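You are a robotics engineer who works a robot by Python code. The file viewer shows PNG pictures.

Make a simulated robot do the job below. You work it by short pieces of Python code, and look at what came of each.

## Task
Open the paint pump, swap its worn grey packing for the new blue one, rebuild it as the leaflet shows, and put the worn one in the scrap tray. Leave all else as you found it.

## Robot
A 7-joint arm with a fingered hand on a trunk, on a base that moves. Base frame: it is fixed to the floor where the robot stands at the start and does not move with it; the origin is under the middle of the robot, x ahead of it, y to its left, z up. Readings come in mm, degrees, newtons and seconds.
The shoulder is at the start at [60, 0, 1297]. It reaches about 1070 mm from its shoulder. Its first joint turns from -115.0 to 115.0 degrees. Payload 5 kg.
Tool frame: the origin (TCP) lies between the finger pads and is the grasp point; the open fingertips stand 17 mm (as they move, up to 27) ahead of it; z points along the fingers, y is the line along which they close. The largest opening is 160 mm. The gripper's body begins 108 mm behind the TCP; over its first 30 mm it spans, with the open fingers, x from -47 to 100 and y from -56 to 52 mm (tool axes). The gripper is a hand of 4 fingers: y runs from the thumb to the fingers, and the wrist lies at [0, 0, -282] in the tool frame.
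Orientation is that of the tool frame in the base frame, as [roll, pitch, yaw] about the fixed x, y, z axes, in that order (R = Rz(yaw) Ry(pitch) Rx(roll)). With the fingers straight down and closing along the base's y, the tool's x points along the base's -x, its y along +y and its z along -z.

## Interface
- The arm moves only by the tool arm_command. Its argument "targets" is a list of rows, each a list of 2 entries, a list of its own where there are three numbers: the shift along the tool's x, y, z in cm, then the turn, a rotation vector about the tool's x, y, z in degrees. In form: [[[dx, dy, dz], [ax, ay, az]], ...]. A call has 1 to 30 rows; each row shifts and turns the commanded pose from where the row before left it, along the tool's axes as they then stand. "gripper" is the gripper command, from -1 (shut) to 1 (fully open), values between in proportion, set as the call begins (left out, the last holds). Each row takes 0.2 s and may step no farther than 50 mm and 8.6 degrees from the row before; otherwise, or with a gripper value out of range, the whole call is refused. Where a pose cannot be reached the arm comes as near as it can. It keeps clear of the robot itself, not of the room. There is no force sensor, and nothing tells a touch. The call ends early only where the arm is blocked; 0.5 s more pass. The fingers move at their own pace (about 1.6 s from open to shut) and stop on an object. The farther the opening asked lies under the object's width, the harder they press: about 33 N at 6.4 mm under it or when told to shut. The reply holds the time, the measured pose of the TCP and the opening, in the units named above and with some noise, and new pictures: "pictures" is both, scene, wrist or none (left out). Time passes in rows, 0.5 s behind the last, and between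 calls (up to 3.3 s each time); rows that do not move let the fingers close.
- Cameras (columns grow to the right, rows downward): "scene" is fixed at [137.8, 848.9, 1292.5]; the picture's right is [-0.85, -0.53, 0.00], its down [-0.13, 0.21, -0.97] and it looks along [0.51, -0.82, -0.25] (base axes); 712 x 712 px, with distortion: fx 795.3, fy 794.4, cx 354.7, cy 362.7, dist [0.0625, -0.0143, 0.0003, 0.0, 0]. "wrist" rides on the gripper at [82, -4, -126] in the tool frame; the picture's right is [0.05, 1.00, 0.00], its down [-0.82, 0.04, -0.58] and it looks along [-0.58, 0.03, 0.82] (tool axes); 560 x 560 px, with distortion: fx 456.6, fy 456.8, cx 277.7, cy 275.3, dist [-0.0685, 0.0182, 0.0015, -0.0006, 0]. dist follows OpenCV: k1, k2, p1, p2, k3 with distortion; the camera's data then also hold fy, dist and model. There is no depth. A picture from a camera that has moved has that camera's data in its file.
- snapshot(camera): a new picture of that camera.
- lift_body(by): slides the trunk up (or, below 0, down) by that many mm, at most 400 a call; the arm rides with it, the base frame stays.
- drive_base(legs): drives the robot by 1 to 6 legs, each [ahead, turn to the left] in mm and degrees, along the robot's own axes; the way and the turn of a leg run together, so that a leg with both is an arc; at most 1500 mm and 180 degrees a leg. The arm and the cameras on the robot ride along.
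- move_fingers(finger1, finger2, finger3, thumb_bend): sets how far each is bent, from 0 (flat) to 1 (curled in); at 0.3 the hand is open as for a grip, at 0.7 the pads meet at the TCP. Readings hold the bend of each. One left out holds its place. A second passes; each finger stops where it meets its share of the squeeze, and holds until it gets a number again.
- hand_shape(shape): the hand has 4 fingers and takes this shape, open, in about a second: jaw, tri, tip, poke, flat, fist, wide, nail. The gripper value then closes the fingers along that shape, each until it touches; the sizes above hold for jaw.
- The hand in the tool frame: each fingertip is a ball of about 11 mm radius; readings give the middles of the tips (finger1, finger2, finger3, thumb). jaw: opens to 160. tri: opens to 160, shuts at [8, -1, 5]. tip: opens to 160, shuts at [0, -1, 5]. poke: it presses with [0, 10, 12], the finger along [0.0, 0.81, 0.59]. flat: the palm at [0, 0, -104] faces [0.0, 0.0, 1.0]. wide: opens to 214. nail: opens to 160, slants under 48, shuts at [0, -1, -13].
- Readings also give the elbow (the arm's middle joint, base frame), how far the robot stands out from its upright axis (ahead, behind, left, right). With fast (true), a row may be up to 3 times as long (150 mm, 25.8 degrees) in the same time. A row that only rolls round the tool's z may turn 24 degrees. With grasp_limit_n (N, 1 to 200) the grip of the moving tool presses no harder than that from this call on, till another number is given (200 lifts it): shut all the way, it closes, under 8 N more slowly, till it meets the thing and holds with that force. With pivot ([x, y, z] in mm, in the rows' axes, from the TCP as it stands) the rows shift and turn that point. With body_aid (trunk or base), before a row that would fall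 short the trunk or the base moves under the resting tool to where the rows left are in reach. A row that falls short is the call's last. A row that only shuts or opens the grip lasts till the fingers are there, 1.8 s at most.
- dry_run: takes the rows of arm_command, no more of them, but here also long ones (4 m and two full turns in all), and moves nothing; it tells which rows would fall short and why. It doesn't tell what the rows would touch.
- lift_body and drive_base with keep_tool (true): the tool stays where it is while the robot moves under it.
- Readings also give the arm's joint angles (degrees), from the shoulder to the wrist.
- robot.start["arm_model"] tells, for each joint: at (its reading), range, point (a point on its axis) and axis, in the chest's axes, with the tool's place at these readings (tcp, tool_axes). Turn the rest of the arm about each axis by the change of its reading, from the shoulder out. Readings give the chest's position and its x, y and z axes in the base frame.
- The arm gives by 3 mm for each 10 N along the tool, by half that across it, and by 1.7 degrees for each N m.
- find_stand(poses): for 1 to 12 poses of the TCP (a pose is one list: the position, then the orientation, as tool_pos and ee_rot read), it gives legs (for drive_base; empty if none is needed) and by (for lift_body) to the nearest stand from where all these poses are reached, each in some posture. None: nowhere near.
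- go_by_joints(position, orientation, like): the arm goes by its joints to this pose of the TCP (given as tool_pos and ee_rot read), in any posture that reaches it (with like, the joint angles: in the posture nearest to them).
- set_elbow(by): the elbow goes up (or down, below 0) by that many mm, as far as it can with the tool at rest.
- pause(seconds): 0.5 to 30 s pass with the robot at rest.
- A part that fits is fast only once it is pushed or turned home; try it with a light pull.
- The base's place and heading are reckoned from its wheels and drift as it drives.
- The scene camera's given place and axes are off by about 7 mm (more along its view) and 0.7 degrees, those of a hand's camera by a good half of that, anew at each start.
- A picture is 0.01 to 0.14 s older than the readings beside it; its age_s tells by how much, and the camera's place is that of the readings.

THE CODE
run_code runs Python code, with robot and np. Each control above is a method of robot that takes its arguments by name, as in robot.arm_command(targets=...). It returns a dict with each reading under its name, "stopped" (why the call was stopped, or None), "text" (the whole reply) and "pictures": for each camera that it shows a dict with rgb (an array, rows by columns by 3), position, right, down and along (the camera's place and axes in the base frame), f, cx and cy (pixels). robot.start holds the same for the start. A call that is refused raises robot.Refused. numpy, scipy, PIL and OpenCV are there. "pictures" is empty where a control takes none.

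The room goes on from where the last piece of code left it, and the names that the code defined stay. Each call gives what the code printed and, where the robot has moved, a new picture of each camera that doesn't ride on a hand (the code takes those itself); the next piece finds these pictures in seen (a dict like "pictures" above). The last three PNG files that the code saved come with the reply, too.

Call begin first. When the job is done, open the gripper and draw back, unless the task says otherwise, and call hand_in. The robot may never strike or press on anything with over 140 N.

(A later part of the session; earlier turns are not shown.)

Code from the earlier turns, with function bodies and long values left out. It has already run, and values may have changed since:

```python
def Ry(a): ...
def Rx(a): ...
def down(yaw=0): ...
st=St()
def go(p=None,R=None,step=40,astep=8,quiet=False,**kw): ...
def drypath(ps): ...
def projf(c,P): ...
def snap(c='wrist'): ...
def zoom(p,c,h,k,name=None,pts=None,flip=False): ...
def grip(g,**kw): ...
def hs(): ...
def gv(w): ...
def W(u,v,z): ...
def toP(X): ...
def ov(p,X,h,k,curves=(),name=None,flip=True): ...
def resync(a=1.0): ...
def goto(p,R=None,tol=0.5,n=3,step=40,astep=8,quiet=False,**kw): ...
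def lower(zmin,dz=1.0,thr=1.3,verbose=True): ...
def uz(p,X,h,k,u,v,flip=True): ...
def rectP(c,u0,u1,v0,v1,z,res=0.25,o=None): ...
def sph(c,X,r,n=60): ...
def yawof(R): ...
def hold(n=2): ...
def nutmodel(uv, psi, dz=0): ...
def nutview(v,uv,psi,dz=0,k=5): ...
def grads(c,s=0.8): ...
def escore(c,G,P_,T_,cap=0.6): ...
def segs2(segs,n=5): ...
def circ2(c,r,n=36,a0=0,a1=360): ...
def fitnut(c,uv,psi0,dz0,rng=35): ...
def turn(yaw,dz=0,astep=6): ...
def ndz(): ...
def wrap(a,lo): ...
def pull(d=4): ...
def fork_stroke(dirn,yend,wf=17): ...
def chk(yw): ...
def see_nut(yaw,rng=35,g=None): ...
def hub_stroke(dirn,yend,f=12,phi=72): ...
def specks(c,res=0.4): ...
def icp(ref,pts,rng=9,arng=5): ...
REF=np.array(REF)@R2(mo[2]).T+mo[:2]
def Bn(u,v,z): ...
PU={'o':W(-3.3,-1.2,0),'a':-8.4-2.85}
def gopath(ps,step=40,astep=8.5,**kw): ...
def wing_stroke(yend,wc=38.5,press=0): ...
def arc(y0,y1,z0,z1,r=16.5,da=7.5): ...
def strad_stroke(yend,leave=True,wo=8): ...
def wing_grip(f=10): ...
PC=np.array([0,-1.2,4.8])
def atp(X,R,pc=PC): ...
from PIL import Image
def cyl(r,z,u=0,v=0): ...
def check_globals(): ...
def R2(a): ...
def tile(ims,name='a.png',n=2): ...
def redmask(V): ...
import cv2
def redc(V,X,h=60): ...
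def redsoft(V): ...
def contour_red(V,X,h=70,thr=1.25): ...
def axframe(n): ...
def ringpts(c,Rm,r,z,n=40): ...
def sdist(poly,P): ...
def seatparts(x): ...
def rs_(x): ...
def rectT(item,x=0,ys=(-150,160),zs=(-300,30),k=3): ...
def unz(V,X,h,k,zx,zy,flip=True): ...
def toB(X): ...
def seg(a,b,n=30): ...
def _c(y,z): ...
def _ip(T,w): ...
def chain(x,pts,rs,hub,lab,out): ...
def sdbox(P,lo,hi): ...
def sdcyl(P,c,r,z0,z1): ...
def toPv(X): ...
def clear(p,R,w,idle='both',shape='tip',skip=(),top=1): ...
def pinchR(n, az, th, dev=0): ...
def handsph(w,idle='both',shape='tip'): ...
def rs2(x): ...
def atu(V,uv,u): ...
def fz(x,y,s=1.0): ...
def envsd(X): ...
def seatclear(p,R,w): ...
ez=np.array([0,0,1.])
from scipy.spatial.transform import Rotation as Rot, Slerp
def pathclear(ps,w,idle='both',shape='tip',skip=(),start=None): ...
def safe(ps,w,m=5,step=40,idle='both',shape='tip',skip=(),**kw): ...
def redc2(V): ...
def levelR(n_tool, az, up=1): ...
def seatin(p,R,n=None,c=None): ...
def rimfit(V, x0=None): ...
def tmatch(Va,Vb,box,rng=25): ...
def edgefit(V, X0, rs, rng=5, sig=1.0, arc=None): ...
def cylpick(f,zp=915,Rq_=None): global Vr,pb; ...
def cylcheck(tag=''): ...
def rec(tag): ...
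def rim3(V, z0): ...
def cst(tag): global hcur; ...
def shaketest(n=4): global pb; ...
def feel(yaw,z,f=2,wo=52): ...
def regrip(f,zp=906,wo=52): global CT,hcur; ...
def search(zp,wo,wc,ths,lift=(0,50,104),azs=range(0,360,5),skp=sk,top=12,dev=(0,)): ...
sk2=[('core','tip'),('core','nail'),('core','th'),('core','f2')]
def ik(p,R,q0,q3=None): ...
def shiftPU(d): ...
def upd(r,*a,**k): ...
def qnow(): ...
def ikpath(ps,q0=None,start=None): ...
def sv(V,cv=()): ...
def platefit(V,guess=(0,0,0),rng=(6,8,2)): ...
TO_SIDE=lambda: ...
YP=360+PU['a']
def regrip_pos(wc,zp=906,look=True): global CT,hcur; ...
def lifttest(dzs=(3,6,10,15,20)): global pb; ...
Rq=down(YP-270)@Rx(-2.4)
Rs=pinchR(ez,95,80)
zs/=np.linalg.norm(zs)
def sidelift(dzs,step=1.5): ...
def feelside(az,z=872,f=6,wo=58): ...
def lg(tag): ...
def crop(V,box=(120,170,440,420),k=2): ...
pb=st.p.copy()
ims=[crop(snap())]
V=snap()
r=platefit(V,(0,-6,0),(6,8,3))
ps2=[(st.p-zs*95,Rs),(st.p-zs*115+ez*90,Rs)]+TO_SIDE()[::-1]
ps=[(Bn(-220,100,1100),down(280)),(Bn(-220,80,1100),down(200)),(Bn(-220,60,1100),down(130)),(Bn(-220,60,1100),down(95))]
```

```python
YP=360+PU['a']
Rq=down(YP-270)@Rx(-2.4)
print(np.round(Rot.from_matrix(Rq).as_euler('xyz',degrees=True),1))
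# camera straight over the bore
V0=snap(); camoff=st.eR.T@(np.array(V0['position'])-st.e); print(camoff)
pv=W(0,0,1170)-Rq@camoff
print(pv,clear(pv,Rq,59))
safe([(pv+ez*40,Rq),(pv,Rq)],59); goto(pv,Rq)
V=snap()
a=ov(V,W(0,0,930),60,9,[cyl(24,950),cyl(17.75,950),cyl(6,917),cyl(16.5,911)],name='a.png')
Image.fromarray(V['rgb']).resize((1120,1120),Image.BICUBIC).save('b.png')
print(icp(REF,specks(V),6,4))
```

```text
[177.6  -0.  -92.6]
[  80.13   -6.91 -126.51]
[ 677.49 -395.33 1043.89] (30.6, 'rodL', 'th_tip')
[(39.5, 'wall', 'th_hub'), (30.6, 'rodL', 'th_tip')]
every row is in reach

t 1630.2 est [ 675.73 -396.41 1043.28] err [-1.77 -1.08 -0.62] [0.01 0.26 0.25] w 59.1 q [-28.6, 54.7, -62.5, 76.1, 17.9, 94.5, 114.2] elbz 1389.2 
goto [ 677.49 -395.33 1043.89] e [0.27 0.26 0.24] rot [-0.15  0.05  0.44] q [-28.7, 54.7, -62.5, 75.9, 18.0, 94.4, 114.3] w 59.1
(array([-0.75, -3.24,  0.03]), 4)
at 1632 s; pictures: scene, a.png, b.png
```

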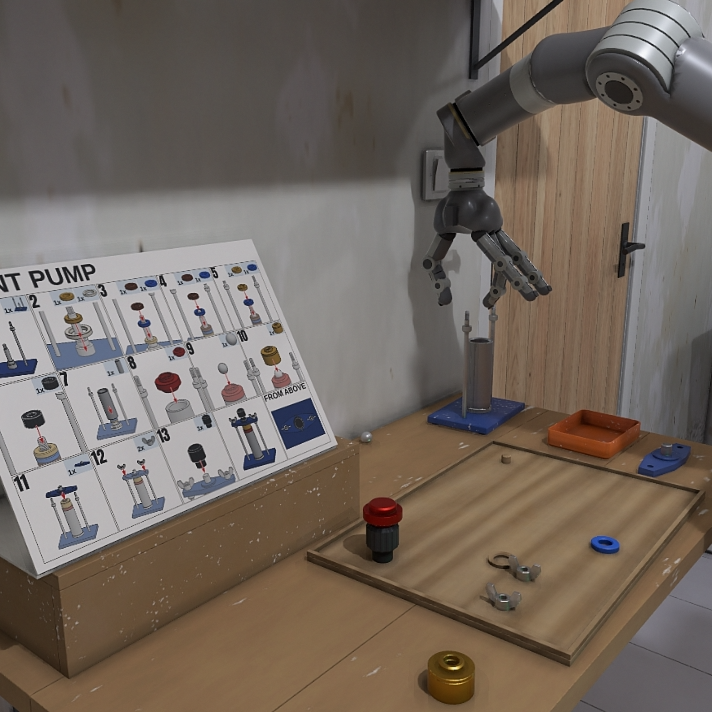

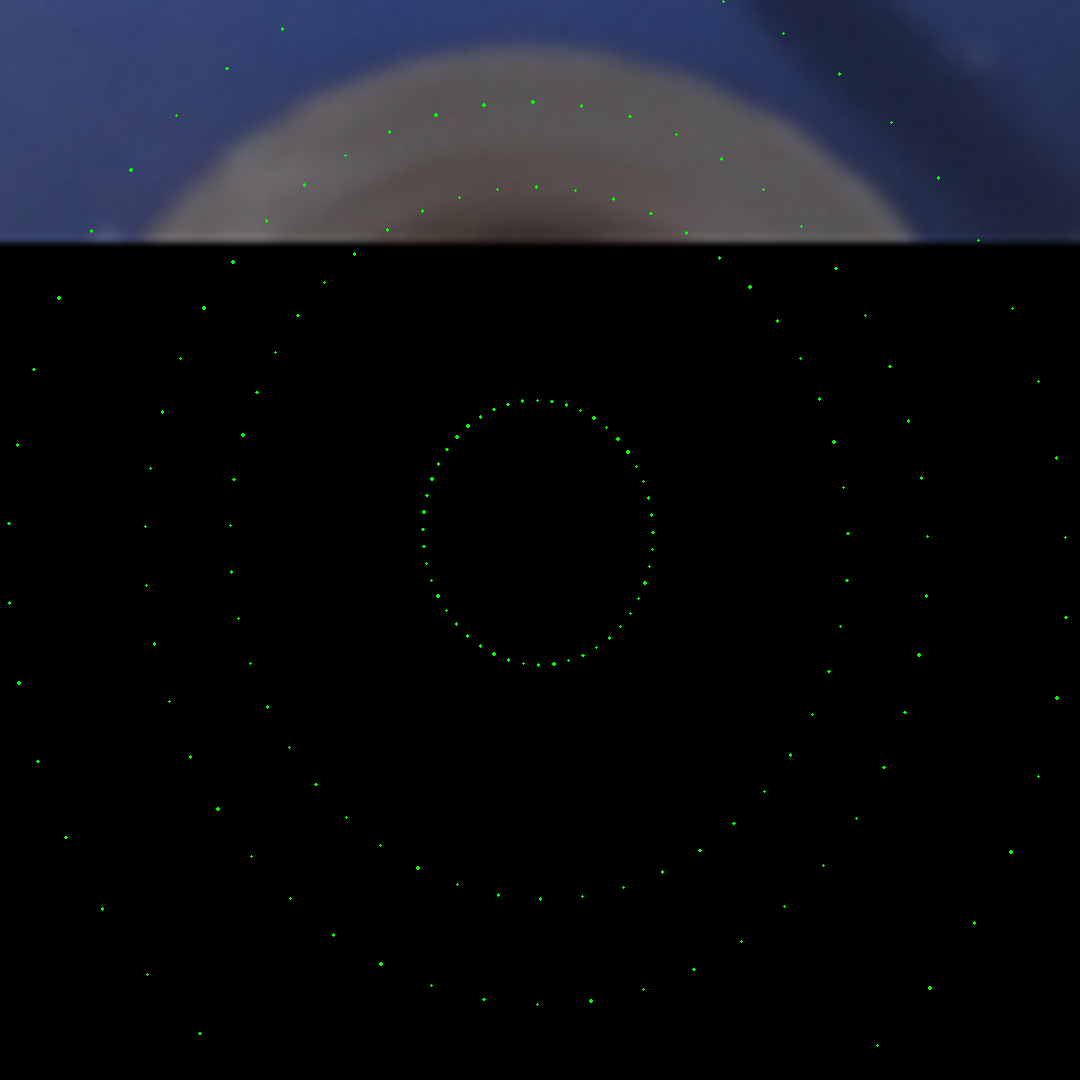

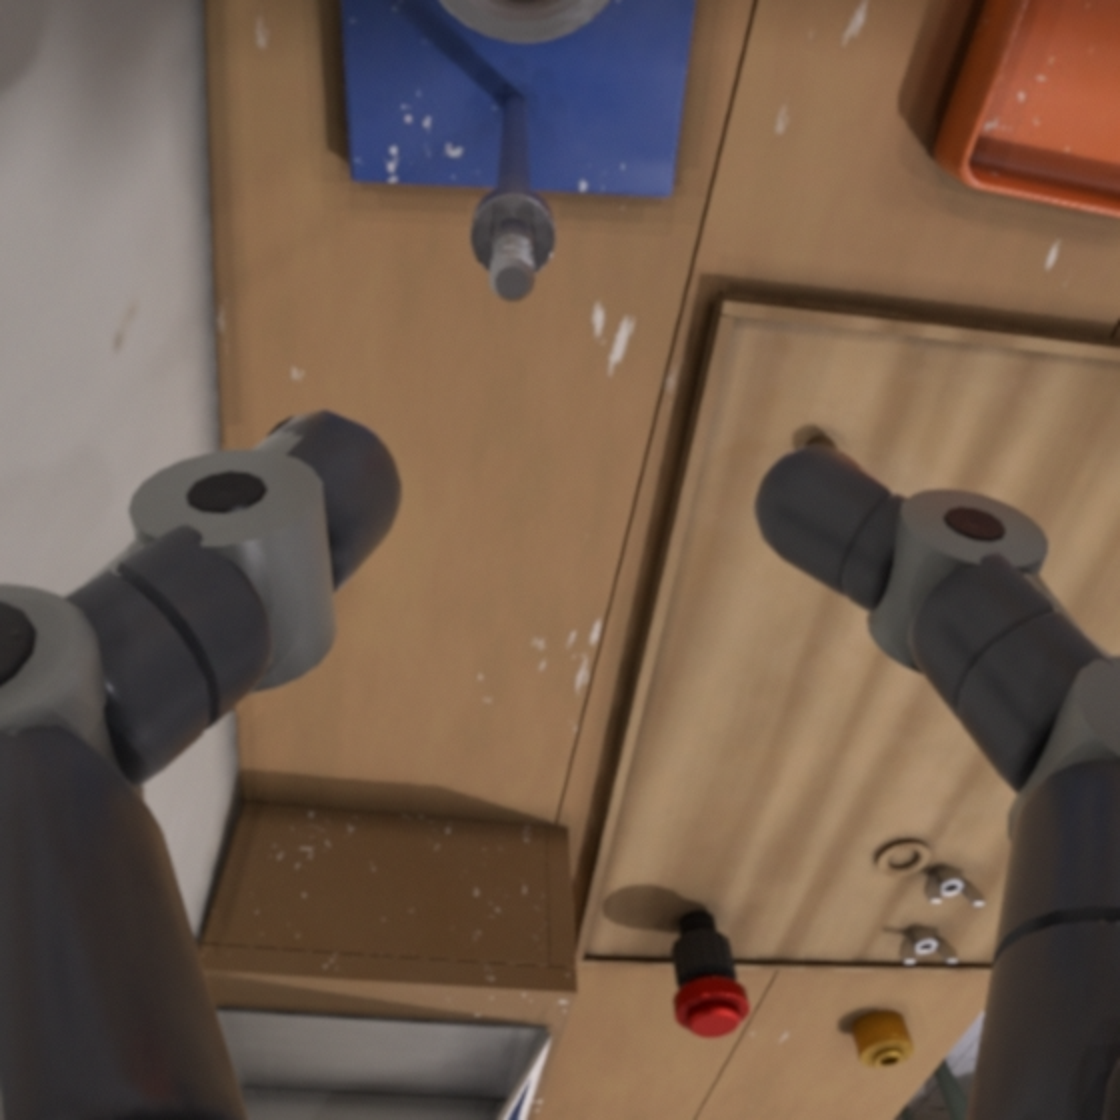

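```python
shiftPU((-0.75,-3.24,0))
Rv=Rq@Ry(25)
pv=W(0,0,1185)-Rv@camoff
print(pv,clear(pv,Rv,59))
safe([(pv,Rv)],59,m=10); goto(pv,Rv)
V=snap()
a=ov(V,W(0,0,930),60,9,[cyl(24,950),cyl(17.75,950),cyl(6,917),cyl(16.5,911)],name='a.png')
zoom(V,projf(V,W(0,0,930)[None])[0],60,9,name='b.png',flip=True)
print(icp(REF,specks(V),6,4))
```

```text
{'o': array([ 685.16, -479.14,    0.  ]), 'a': np.float64(-2.6000000000000005)}
[ 672.91 -459.4  1036.9 ] (34.8, 'rodL', 'th_tip')
[(21.5, 'rodL', 'th_tip')]
every row is in reach

t 1632.6 est [ 673.65 -458.92 1036.99] err [0.73 0.48 0.09] [ 0.16 -0.2   0.17] w 59.1 q [-38.3, 62.9, -72.8, 80.4, 15.4, 78.4, 124.8] elbz 1345.9 
goto [ 672.91 -459.4  1036.9 ] e [-0.13 -0.2  -0.36] rot [-0.06 -0.25  0.13] q [-38.4, 63.0, -72.9, 80.7, 15.5, 78.1, 124.9] w 59.1
(array([-0.05,  0.63, -0.13]), 31)
at 1634 s; pictures: scene, a.png, b.png
```

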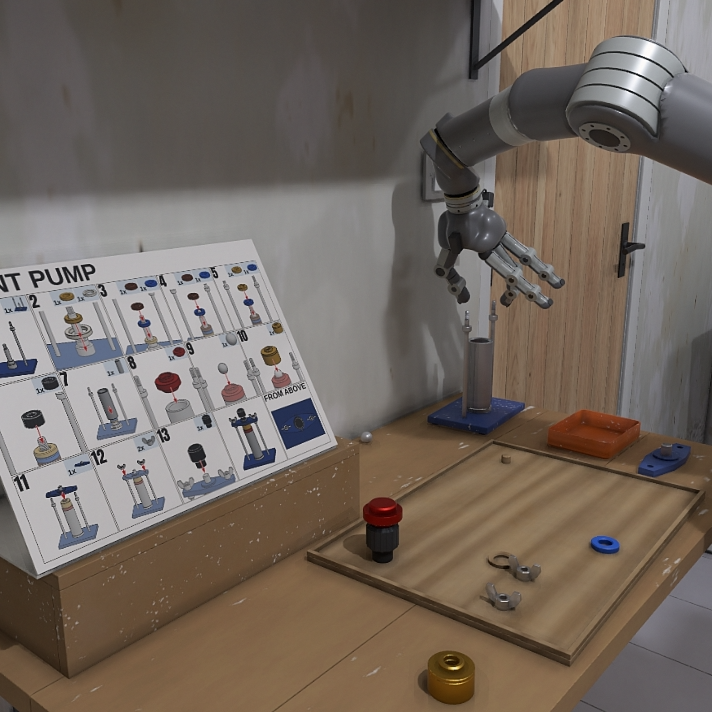

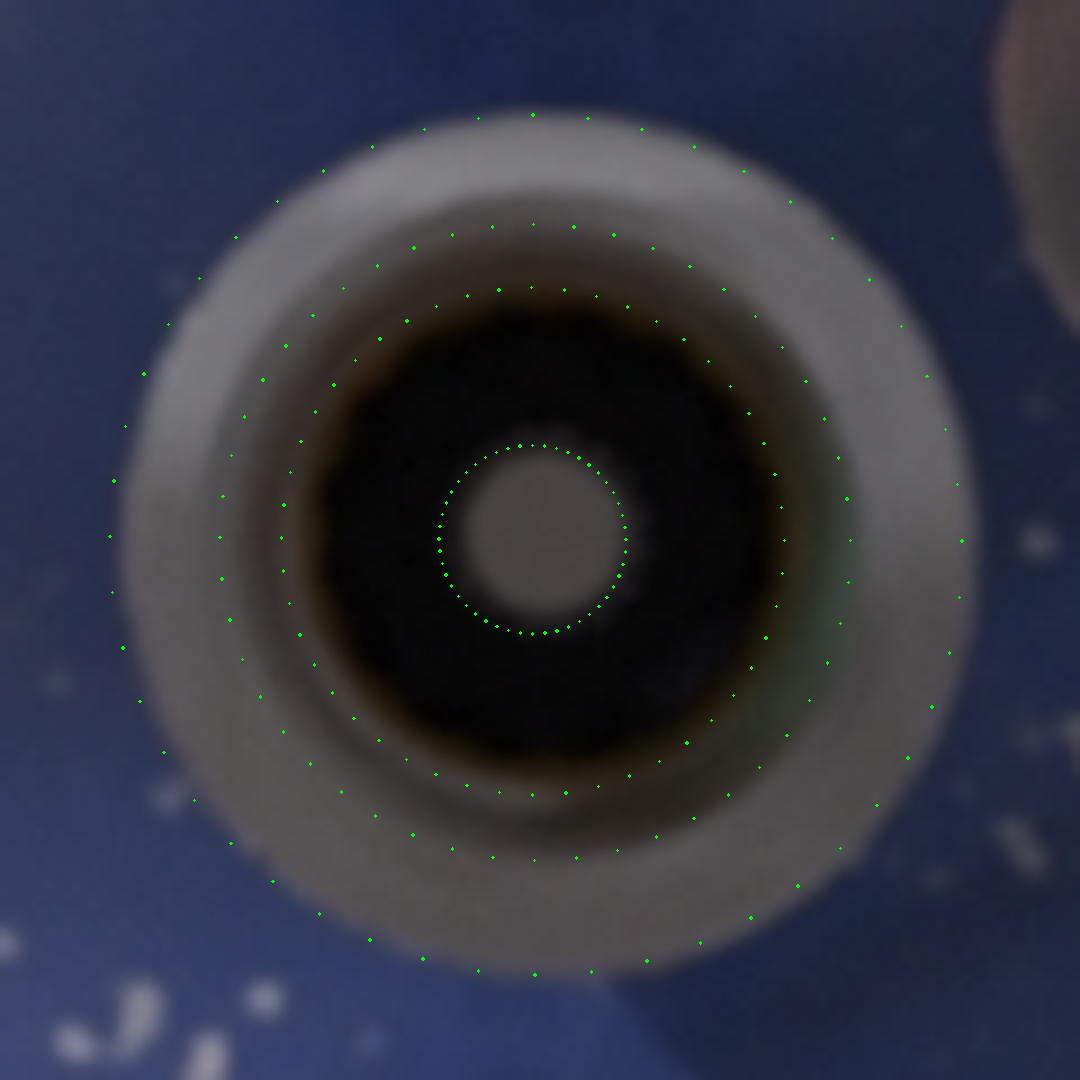

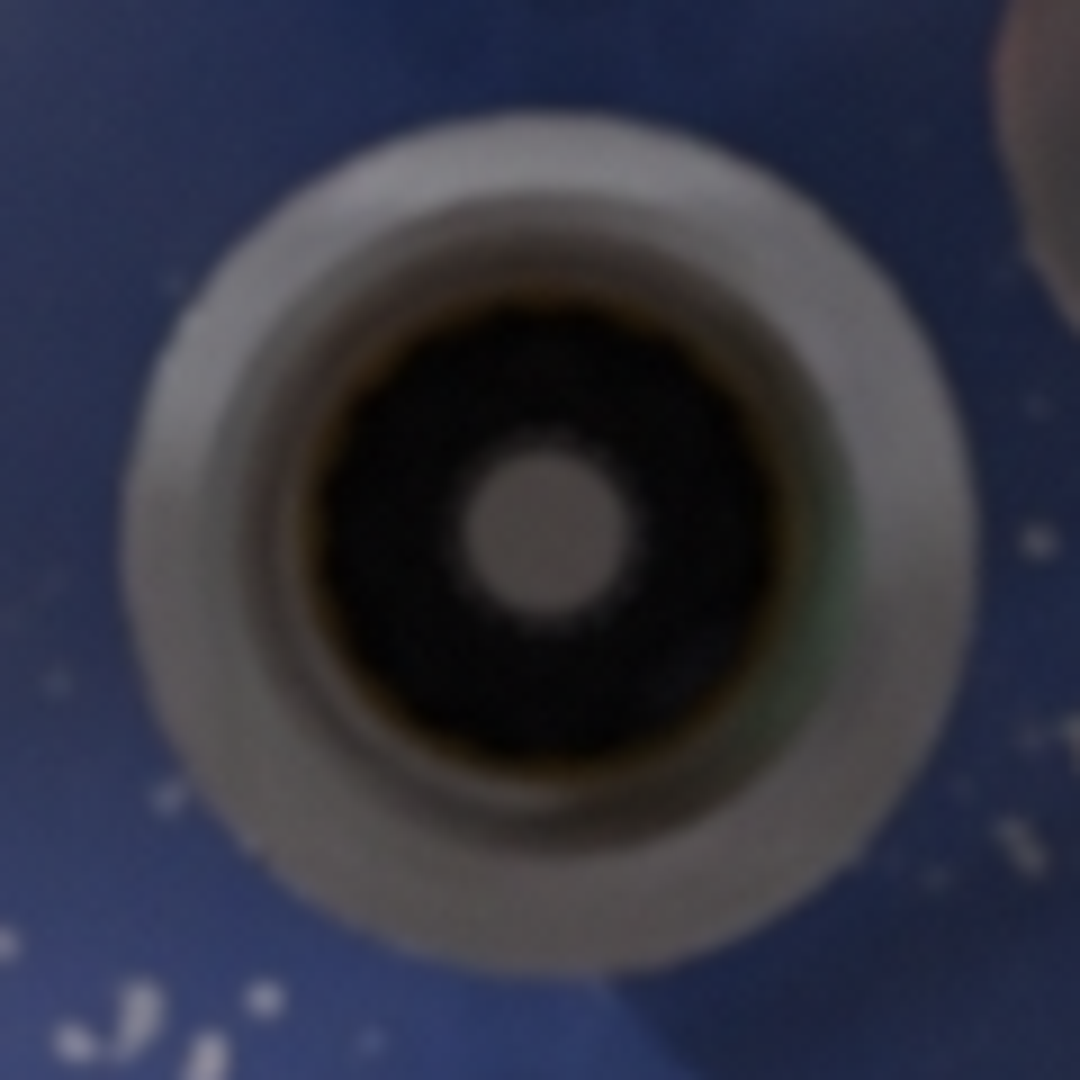

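```python
shiftPU((0.3,0.6,-0.1)); YP=360+PU['a']; Rq=down(YP-270)@Rx(-2.4)
p1=atp(W(0,0,1045),Rq); p2=atp(W(0,0,915),Rq)
safe([(p1,Rq)],59,m=8); goto(p1,Rq,quiet=True)
safe([(p2,Rq)],59,m=3,skip=sk2,step=25); goto(p2,Rq)
V=snap(); print('rim',toP(edgefit(V,W(0,0,950),[(24,0)])) if False else '')
try: print('icp',icp(REF,specks(V),4,2))
except Exception as e: print(e)
print(edgefit(V,W(0,0,950),[(24,0)]), W(0,0,950))
ov(V,W(0,0,930),150,4,[cyl(24,950),cyl(18.7,950),cyl(24,915),cyl(26,821)],name='a.png',flip=False)
def lg(tag):
    L=st.last; T=np.array(L['fingertips'])
    print('%-8s'%tag,'t',L['time'],'w',L['width'],'gap %.1f'%(T[1,1]-T[3,1]-22),'e-p(tool)',np.round(st.R.T@(st.e-st.p),1),'ez',round(st.e[2],1),'f2',T[1],'th',T[3])
lg('open')
```

```text
{'o': array([ 685.48, -478.55,    0.  ]), 'a': np.float64(-2.7000000000000006)}
[(20.4, 'wall', 'th_hub')]
every row is in reach

t 1634.9 est [ 685.21 -476.8  1049.19] err [ 0.72  1.71 -0.65] [-0.29  0.35  0.24] w 59.1 q [-17.4, 57.1, -60.0, 67.0, 15.6, 98.3, 109.5] elbz 1373.3 
[(19.8, 'rodL', 'box')]
every row is in reach

t 1638.2 est [ 683.96 -478.5   918.28] err [-0.53  0.01 -1.56] [0.04 0.07 0.19] w 59.1 q [-17.5, 66.1, -57.0, 72.4, 28.8, 84.4, 111.0] elbz 1315.8 
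goto [ 684.49 -478.5   919.85] e [-0.4  -1.41  0.07] rot [-0.04 -0.08  0.17] q [-17.4, 66.0, -57.1, 72.3, 28.7, 84.5, 110.9] w 59.1
rim 
icp (array([-1.14,  0.53,  0.1 ]), 13)
(array([ 685.38, -480.25,  950.  ]), np.float32(4.354893)) [ 685.48 -478.55  950.  ]
open     t 1640.1 w 59.1 gap 60.3 e-p(tool) [ 1.4  0.3 -0.1] ez 919.9 f2 [ 0.5 40.1  6. ] th [ -0.4 -42.2   4. ]
at 1640 s; pictures: scene, a.png
```

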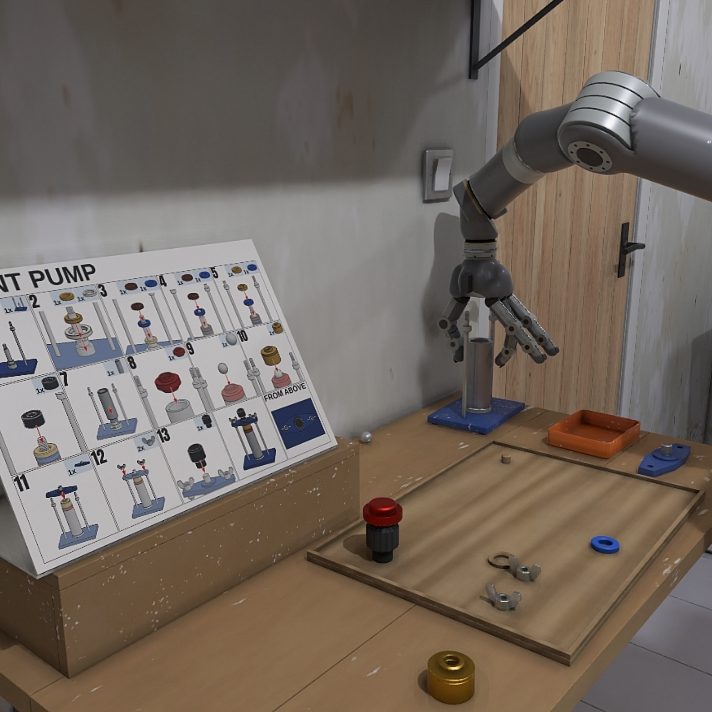

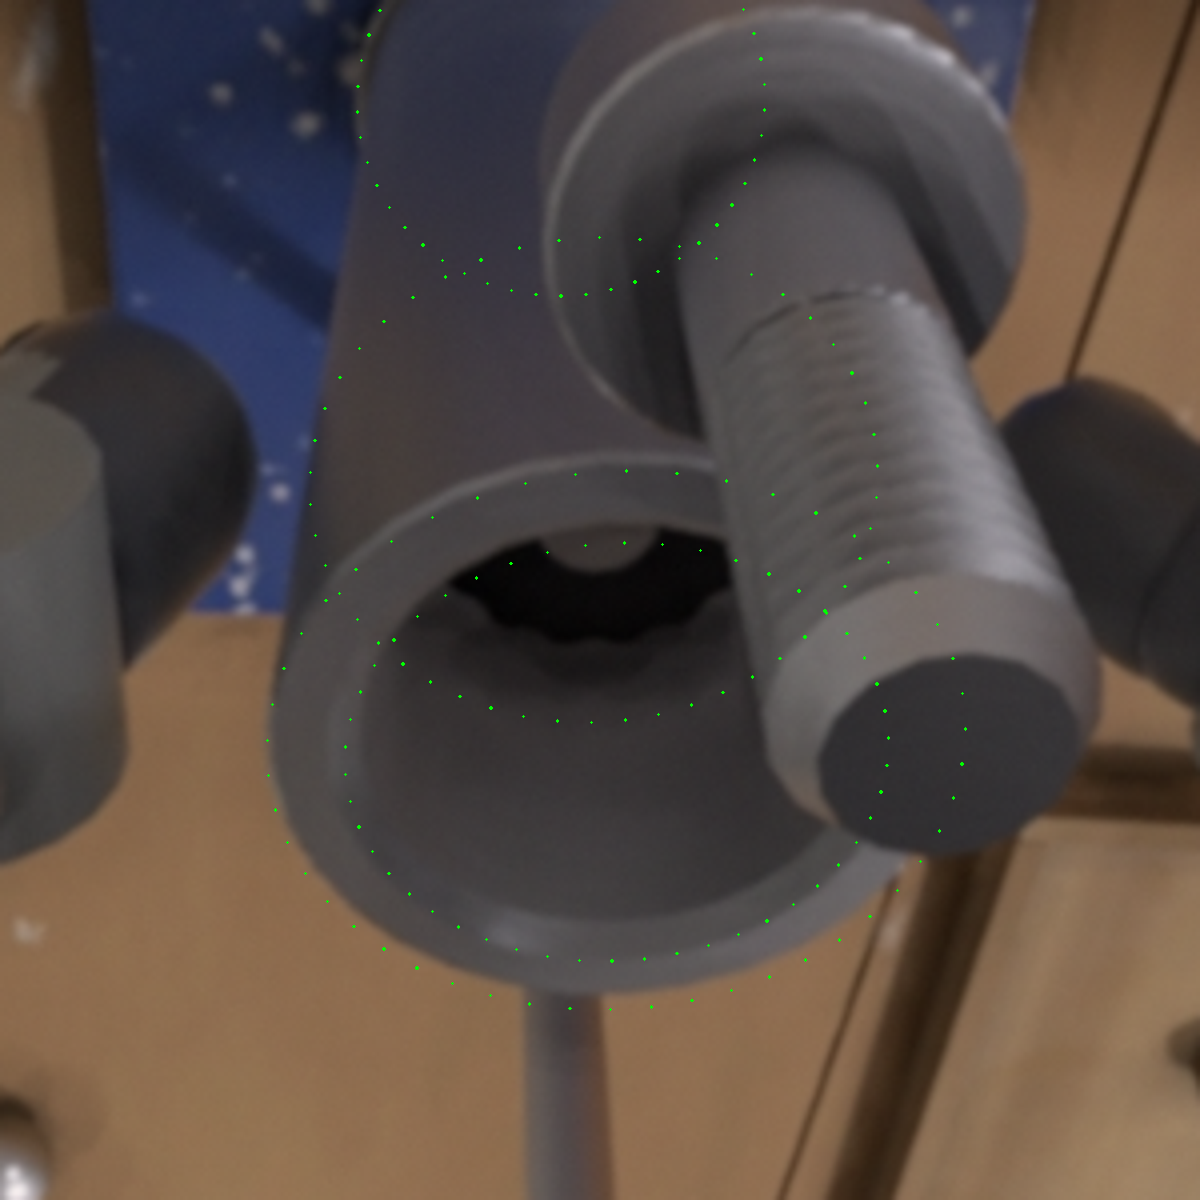

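```python
pb=st.p.copy(); ims=[]
def crop(V,box=(100,190,460,450),k=1.5):
    return Image.fromarray(V['rgb']).crop(box).resize((int((box[2]-box[0])*k),int((box[3]-box[1])*k)),Image.BICUBIC)
grip(-1,grasp_limit_n=15); lg('pinch'); ims.append(crop(snap()))
for i in range(3):
    hold(3); lg('wait')
ims.append(crop(snap()))
for ax,nm in((Rq[:,1],'y'),):
    for d in (1,2,3,4,2,0,-1,-2,-3,-4,-2,0):
        go(pb+ax*d,Rq,quiet=True); lg('%s%+d'%(nm,d))
        if abs(d)==4: ims.append(crop(snap()))
tile(ims,'a.png',2)
```

```text
pinch    t 1641.8 w 39.9 gap 40.9 e-p(tool) [ 0.5 -0.4  0.1] ez 919.7 f2 [ 0.3 29.3  6. ] th [  1.  -33.6   3.1]
wait     t 1642.5 w 39.9 gap 40.9 e-p(tool) [0.7 0.2 0.4] ez 919.5 f2 [ 0.3 29.3  6. ] th [  1.  -33.6   3.1]
wait     t 1643.2 w 39.9 gap 40.9 e-p(tool) [0.7 0.3 0.4] ez 919.5 f2 [ 0.3 29.3  6. ] th [  1.  -33.6   3.1]
wait     t 1643.9 w 39.9 gap 40.9 e-p(tool) [0.7 0.3 0.4] ez 919.5 f2 [ 0.3 29.3  6. ] th [  1.  -33.6   3.1]
y+1      t 1644.6 w 37.7 gap 37.6 e-p(tool) [ 0.7 -1.4 -0.5] ez 920.3 f2 [ 0.2 27.5  6.2] th [ -0.1 -32.1   4.1]
y+2      t 1645.3 w 35.7 gap 36.2 e-p(tool) [ 0.8 -1.2 -1.1] ez 920.9 f2 [-0.3 26.6  6. ] th [  0.6 -31.6   3.2]
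y+3      t 1646.0 w 36.7 gap 37.3 e-p(tool) [ 1.7 -1.  -3.1] ez 923.0 f2 [-0.3 26.6  6. ] th [  0.4 -32.7   3.7]
y+4      t 1646.6 w 38.3 gap 36.4 e-p(tool) [ 2.4 -1.7 -4.9] ez 924.8 f2 [ 0.2 25.7  5. ] th [  0.4 -32.7   3.7]
y+2      t 1647.3 w 37.1 gap 36.1 e-p(tool) [ 1.5 -1.  -3.9] ez 923.8 f2 [ 0.2 25.7  5. ] th [  0.5 -32.4   4.2]
y+0      t 1647.7 w 37.1 gap 34.0 e-p(tool) [ 2.1  0.5 -3.2] ez 923.1 f2 [ 0.2 25.7  5. ] th [ -0.2 -30.3   3.6]
y-1      t 1648.3 w 37.1 gap 34.7 e-p(tool) [ 1.2  0.7 -3.9] ez 923.8 f2 [ 0.2 25.7  5. ] th [  0.4 -31.    3.1]
y-2      t 1648.7 w 37.1 gap 35.5 e-p(tool) [ 1.3  0.3 -3.6] ez 923.4 f2 [ 0.1 26.5  5.1] th [  0.4 -31.    3.1]
y-3      t 1649.0 w 37.1 gap 34.6 e-p(tool) [ 1.   0.3 -3.7] ez 923.4 f2 [ 0.1 26.5  5.1] th [  0.5 -30.1   3.4]
y-4      t 1649.4 w 37.1 gap 34.6 e-p(tool) [ 2.1  0.5 -3.9] ez 923.5 f2 [ 0.1 26.5  5.1] th [  0.5 -30.1   3.4]
y-2      t 1649.7 w 37.1 gap 34.6 e-p(tool) [ 1.8 -0.9 -4.2] ez 923.9 f2 [ 0.1 26.5  5.1] th [  0.5 -30.1   3.4]
y+0      t 1650.2 w 36.9 gap 34.6 e-p(tool) [ 1.5 -1.5 -4.1] ez 923.9 f2 [ 0.1 26.5  5.1] th [  0.5 -30.1   3.4]
at 1650 s; pictures: scene, a.png
```

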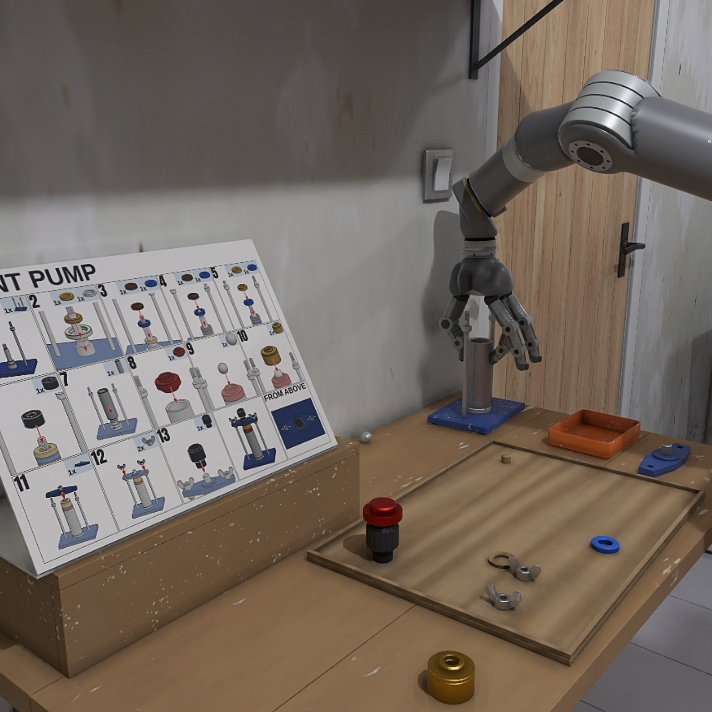

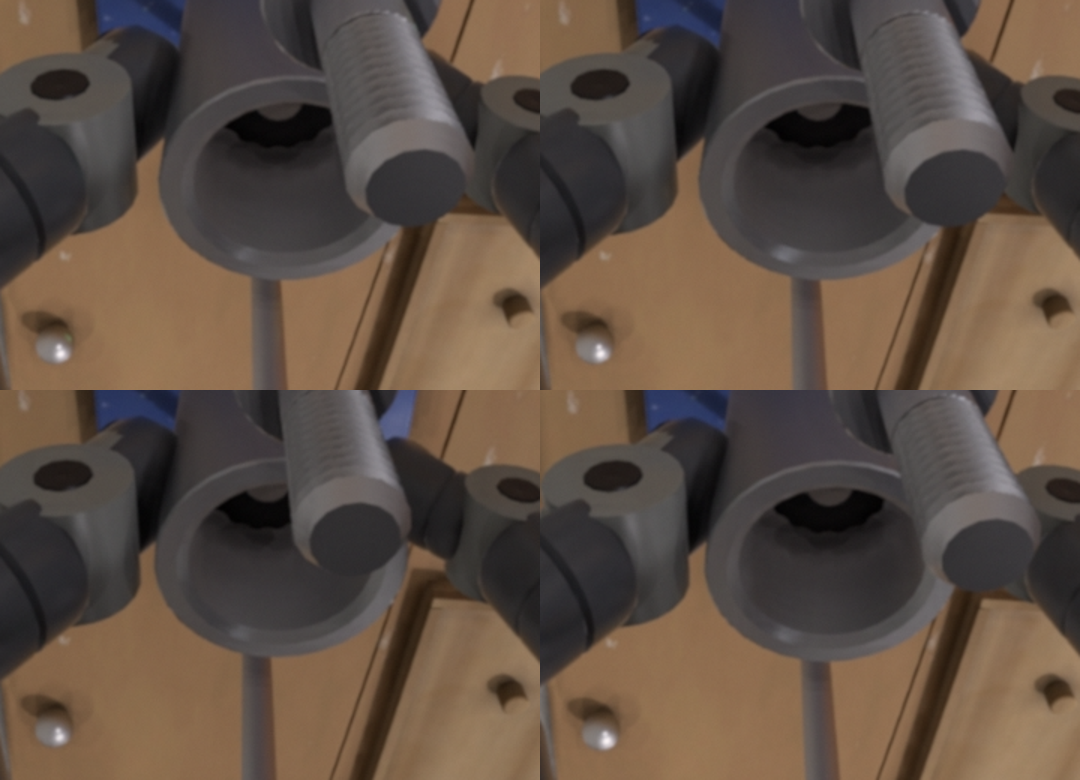

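```python
grip(gv(56)); hold(2); lg('open')
p2=atp(W(0,0,935),Rq); goto(p2,Rq); pb=st.p.copy(); ims=[]
grip(-1,grasp_limit_n=15); lg('pinch'); ims.append(crop(snap()))
for i in range(2):
    hold(5); lg('wait')
for ax,nm in((Rq[:,1],'y'),):
    for d in (0.3,0,-0.3,0,1,0,-1,0,2,0,-2,0):
        go(pb+ax*d,Rq,quiet=True); lg('%s%+.1f'%(nm,d))
ims.append(crop(snap()))
tile(ims,'a.png',2)
```

```text
open     t 1652.3 w 57.3 gap 57.5 e-p(tool) [ 1.  -1.  -1.2] ez 921.0 f2 [-0.3 38.6  5.5] th [  0.3 -40.9   4.1]
goto [ 684.49 -478.5   939.85] e [-1.25 -0.36 -1.03] rot [-0.03 -0.05  0.13] q [-17.7, 64.4, -57.6, 72.4, 27.0, 86.0, 110.8] w 57.3
pinch    t 1655.8 w 41.1 gap 41.4 e-p(tool) [-0.6  0.2  1.3] ez 938.6 f2 [ 0.7 29.6  6.4] th [  0.9 -33.8   4.5]
wait     t 1657.0 w 41.1 gap 41.4 e-p(tool) [-0.6  0.2  1.3] ez 938.6 f2 [ 0.7 29.6  6.4] th [  0.9 -33.8   4.5]
wait     t 1658.1 w 41.1 gap 41.4 e-p(tool) [-0.6  0.2  1.3] ez 938.6 f2 [ 0.7 29.6  6.4] th [  0.9 -33.8   4.5]
y+0.3    t 1658.4 w 41.1 gap 41.4 e-p(tool) [-0.6 -0.1  1.3] ez 938.6 f2 [ 0.7 29.6  6.4] th [  0.9 -33.8   4.5]
y+0.0    t 1658.7 w 41.1 gap 41.4 e-p(tool) [-0.6  0.2  1.3] ez 938.6 f2 [ 0.7 29.6  6.4] th [  0.9 -33.8   4.5]
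y-0.3    t 1659.0 w 41.1 gap 41.4 e-p(tool) [-0.6  0.5  1.3] ez 938.6 f2 [ 0.7 29.6  6.4] th [  0.9 -33.8   4.5]
y+0.0    t 1659.5 w 41.1 gap 41.4 e-p(tool) [-0.4  0.4  1.1] ez 938.8 f2 [ 0.7 29.6  6.4] th [  0.9 -33.8   4.5]
y+1.0    t 1660.2 w 37.3 gap 35.7 e-p(tool) [0.5 0.5 0.2] ez 939.7 f2 [-0.5 25.6  5. ] th [ -0.7 -32.1   3.9]
y+0.0    t 1660.7 w 37.4 gap 34.9 e-p(tool) [-0.2  0.6 -0.2] ez 940.1 f2 [-0.5 25.6  5. ] th [  0.  -31.3   3.8]
y-1.0    t 1660.9 w 37.4 gap 34.9 e-p(tool) [ 0.2  1.4 -0.5] ez 940.3 f2 [-0.5 25.6  5. ] th [  0.  -31.3   3.8]
y+0.0    t 1661.2 w 37.4 gap 34.9 e-p(tool) [ 0.   0.5 -0.1] ez 939.9 f2 [-0.5 25.6  5. ] th [  0.  -31.3   3.8]
y+2.0    t 1661.8 w 37.5 gap 35.5 e-p(tool) [-0.3 -0.5 -1.6] ez 941.5 f2 [-0.5 25.6  5. ] th [ -0.2 -31.9   4.4]
y+0.0    t 1662.3 w 37.4 gap 35.5 e-p(tool) [ 0.5  1.8 -1.1] ez 941.0 f2 [-0.5 25.6  5. ] th [ -0.2 -31.9   4.4]
y-2.0    t 1662.9 w 38.0 gap 34.6 e-p(tool) [-0.5  2.2 -1.2] ez 941.0 f2 [-0.5 25.6  5. ] th [  0.5 -31.    4.2]
y+0.0    t 1663.5 w 38.0 gap 35.8 e-p(tool) [-0.2  1.  -1.8] ez 941.6 f2 [-0.5 25.6  5. ] th [  0.6 -32.2   3.9]
at 1663 s; pictures: scene, a.png
```

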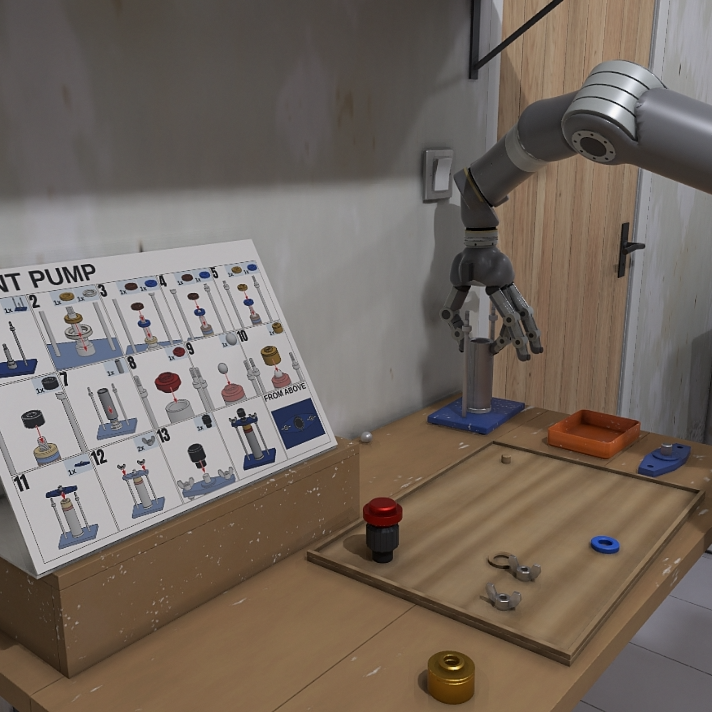

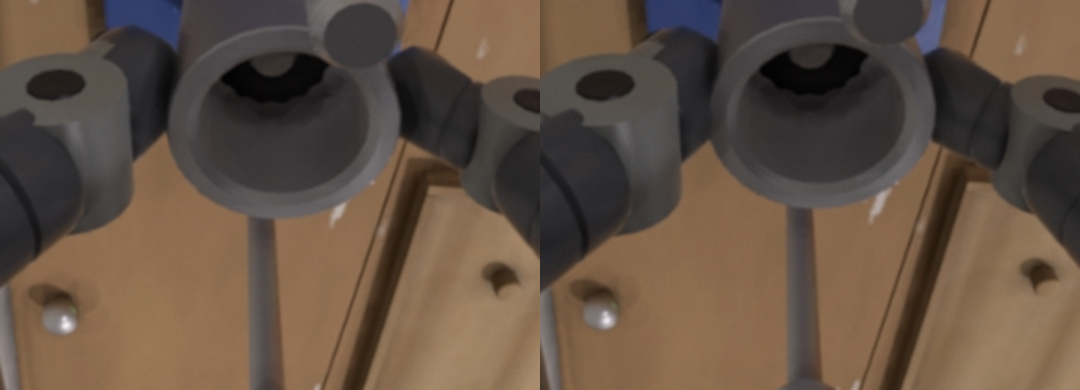

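```python
def rimz(V,z0,rng=9):
    # search rim height with centre near pump axis
    best=None
    for z in np.arange(z0-rng,z0+rng+.1,1.0):
        X,s=edgefit(V,W(0,0,z),[(24,0)],rng=2.5)
        if best is None or s>best[1]: best=(X,s)
    return best
ims=[]; V1=snap(); bx=(215,200,370,340)
for dz in (2,4,6,9,12,16):
    go(pb+ez*dz,Rq,quiet=True); V=snap(); lg('dz%d'%dz); print('     rim shift px',tmatch(V1,V,(215,280,370,345),rng=45)); ims.append(crop(V,(100,150,460,410)))
tile(ims,'a.png',2)
```

```text
dz2      t 1663.8 w 37.5 gap 34.9 e-p(tool) [-0.2  0.9  0.3] ez 941.6 f2 [-0.5 25.6  5. ] th [ -0.3 -31.3   4.2]
     rim shift px (-0.1, -0.0, 0.98)
dz4      t 1664.1 w 37.4 gap 34.9 e-p(tool) [-0.9  1.2  2. ] ez 941.9 f2 [-0.5 25.6  5. ] th [ -0.3 -31.3   4.2]
     rim shift px (-0.2, -0.7, 0.96)
dz6      t 1664.7 w 37.2 gap 34.9 e-p(tool) [1.3 1.1 0.4] ez 945.5 f2 [-0.5 25.6  5. ] th [ -0.3 -31.3   4.2]
     rim shift px (-0.6, -2.5, 0.89)
dz9      t 1665.3 w 35.9 gap 35.0 e-p(tool) [-0.1  1.3  0.5] ez 948.4 f2 [ 0.5 25.7  6. ] th [ -0.3 -31.3   4.2]
     rim shift px (-1.0, -8.1, 0.81)
dz12     t 1665.9 w 35.2 gap 35.0 e-p(tool) [0.5 1.5 0.7] ez 951.2 f2 [ 0.5 25.7  6. ] th [ -0.3 -31.3   4.2]
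     rim shift px (-1.1, -11.1, 0.78)
dz16     t 1666.5 w 34.5 gap 34.5 e-p(tool) [0.5 0.5 0.7] ez 955.1 f2 [ 0.2 26.7  5.3] th [ -0.4 -29.8   3.2]
     rim shift px (-0.4, -18.2, 0.62)
at 1666 s; pictures: scene, a.png
```

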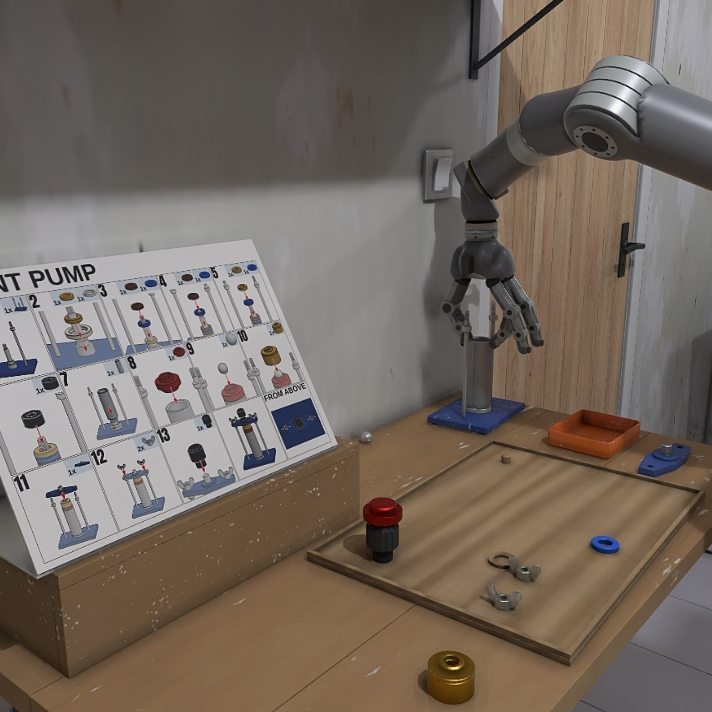

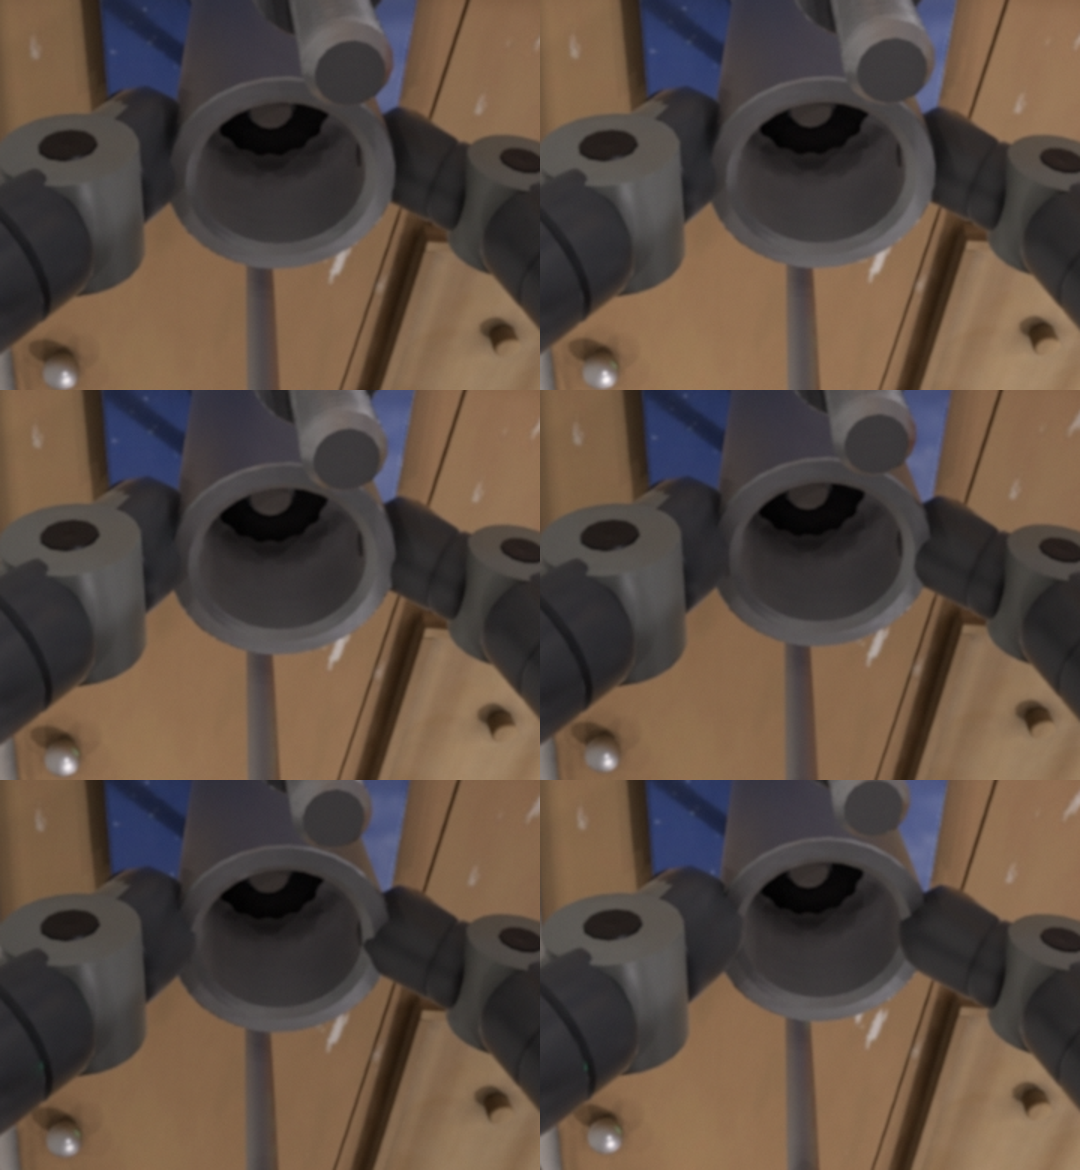

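```python
ims=[]
for dz in (18,20,22,24,27,32):
    go(pb+ez*dz,Rq,quiet=True); V=snap(); lg('dz%d'%dz); ims.append(crop(V,(100,150,460,410)))
tile(ims,'a.png',2)
```

```text
dz18     t 1666.9 w 34.5 gap 34.5 e-p(tool) [0.8 0.7 0.9] ez 957.0 f2 [ 0.2 26.7  5.3] th [ -0.4 -29.8   3.2]
dz20     t 1667.3 w 34.5 gap 34.5 e-p(tool) [0.5 0.8 1.6] ez 958.2 f2 [ 0.2 26.7  5.3] th [ -0.4 -29.8   3.2]
dz22     t 1667.9 w 34.5 gap 34.5 e-p(tool) [0.7 0.4 0.3] ez 961.5 f2 [ 0.2 26.7  5.3] th [ -0.4 -29.8   3.2]
dz24     t 1668.4 w 34.5 gap 34.5 e-p(tool) [0.7 0.4 0.2] ez 963.7 f2 [ 0.2 26.7  5.3] th [ -0.4 -29.8   3.2]
dz27     t 1669.2 w 21.2 gap -1.7 e-p(tool) [1.1 0.7 0.3] ez 966.6 f2 [ 0.   4.8 -1.5] th [ -0.1 -15.5   0.7]
dz32     t 1670.1 w 0.0 gap 0.3 e-p(tool) [ 0.1  0.  -0.2] ez 972.1 f2 [-0.3  9.3  6.5] th [  0.  -13.    3.9]
at 1670 s; pictures: scene, a.png
```

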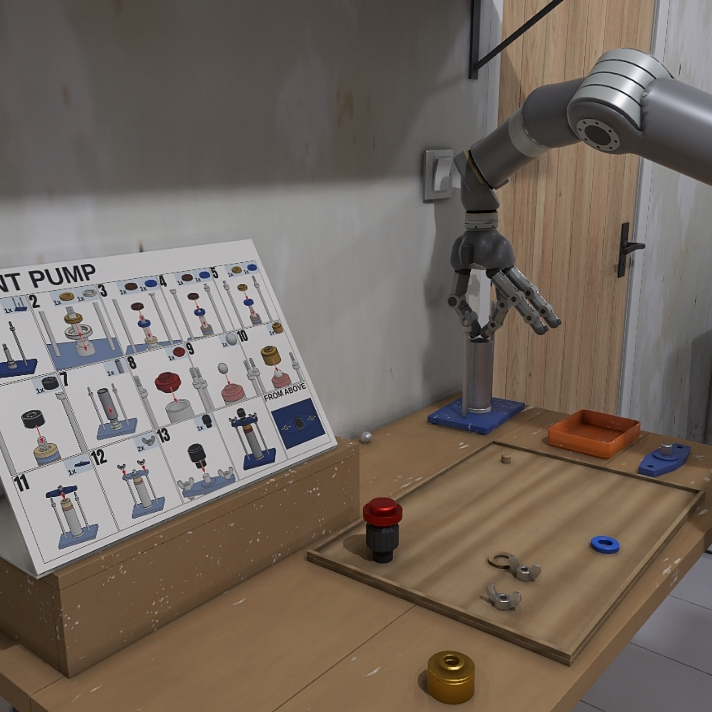

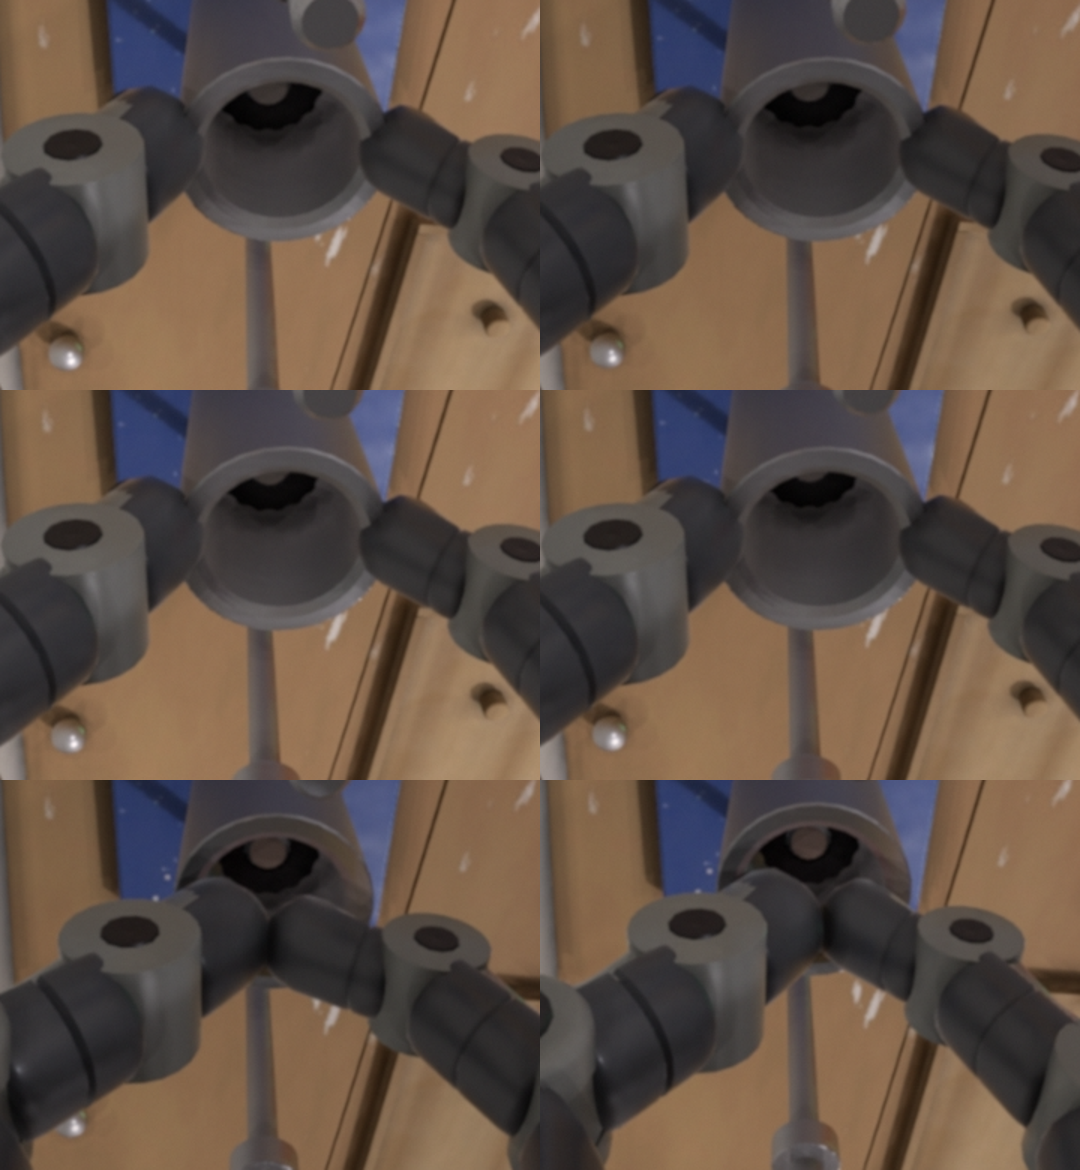

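```python
Vk=dict(V)
def pasted(im):
    A=np.zeros_like(V['rgb']); A[150:410,100:460]=np.asarray(im.resize((360,260),Image.BICUBIC)); d=dict(V); d['rgb']=A; return d
def rimtool(Vp,zs_=np.arange(-12,26,1.0)):
    g=cv2.GaussianBlur(Vp['rgb'].astype(np.float32),(0,0),0.8)
    from scipy.ndimage import map_coordinates
    an=np.radians(np.r_[np.arange(-45,46,5),np.arange(135,226,5)])
    best=[]
    for z in zs_:
        for x in np.arange(-5,5.1,0.5):
            for y in np.arange(-4,1.1,1):
                def pts(r):
                    P=np.c_[x+r*np.cos(an),y+r*np.sin(an),np.full(len(an),z)]
                    q=projf(Vp,st.e+P@st.eR.T); return np.stack([map_coordinates(g[...,c],[q[:,1],q[:,0]],order=1) for c in range(3)],1)
                s=np.minimum(np.linalg.norm(pts(23.3)-pts(24.7),axis=1),25).mean()
                best.append((s,x,y,z))
    best.sort(reverse=True); return best[:4]
out=[]
for i in (0,3,4,5):
    Vp=pasted(ims[i]); b=rimtool(Vp); print(i,np.round(b,1).tolist())
    _,x,y,z=b[0]; an=np.linspace(0,2*np.pi,60)
    C=st.e+np.c_[x+24*np.cos(an),y+24*np.sin(an),np.full(60,z)]@st.eR.T
    out.append(ov(Vp,st.e+st.eR@PC,100,3,[C],flip=False))
tile(out,'a.png',2)
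```

```text
0 [[23.8, 0.5, 0.0, 1.0], [23.8, 0.0, 0.0, 2.0], [23.1, 1.0, 0.0, 0.0], [23.0, -1.5, -1.0, 4.0]]
3 [[24.1, 0.0, 0.0, 2.0], [24.0, -0.5, 0.0, 3.0], [23.0, 0.5, 0.0, 1.0], [22.9, -1.0, 0.0, 4.0]]
4 [[16.9, -3.5, -2.0, 20.0], [16.8, -4.0, -2.0, 21.0], [16.6, -3.0, -2.0, 18.0], [16.6, -3.0, -2.0, 19.0]]
5 [[18.2, -2.5, -2.0, 24.0], [18.2, -2.0, -2.0, 23.0], [18.2, -3.0, -2.0, 25.0], [18.1, -3.0, -2.0, 24.0]]
at 1670 s; pictures: a.png
```

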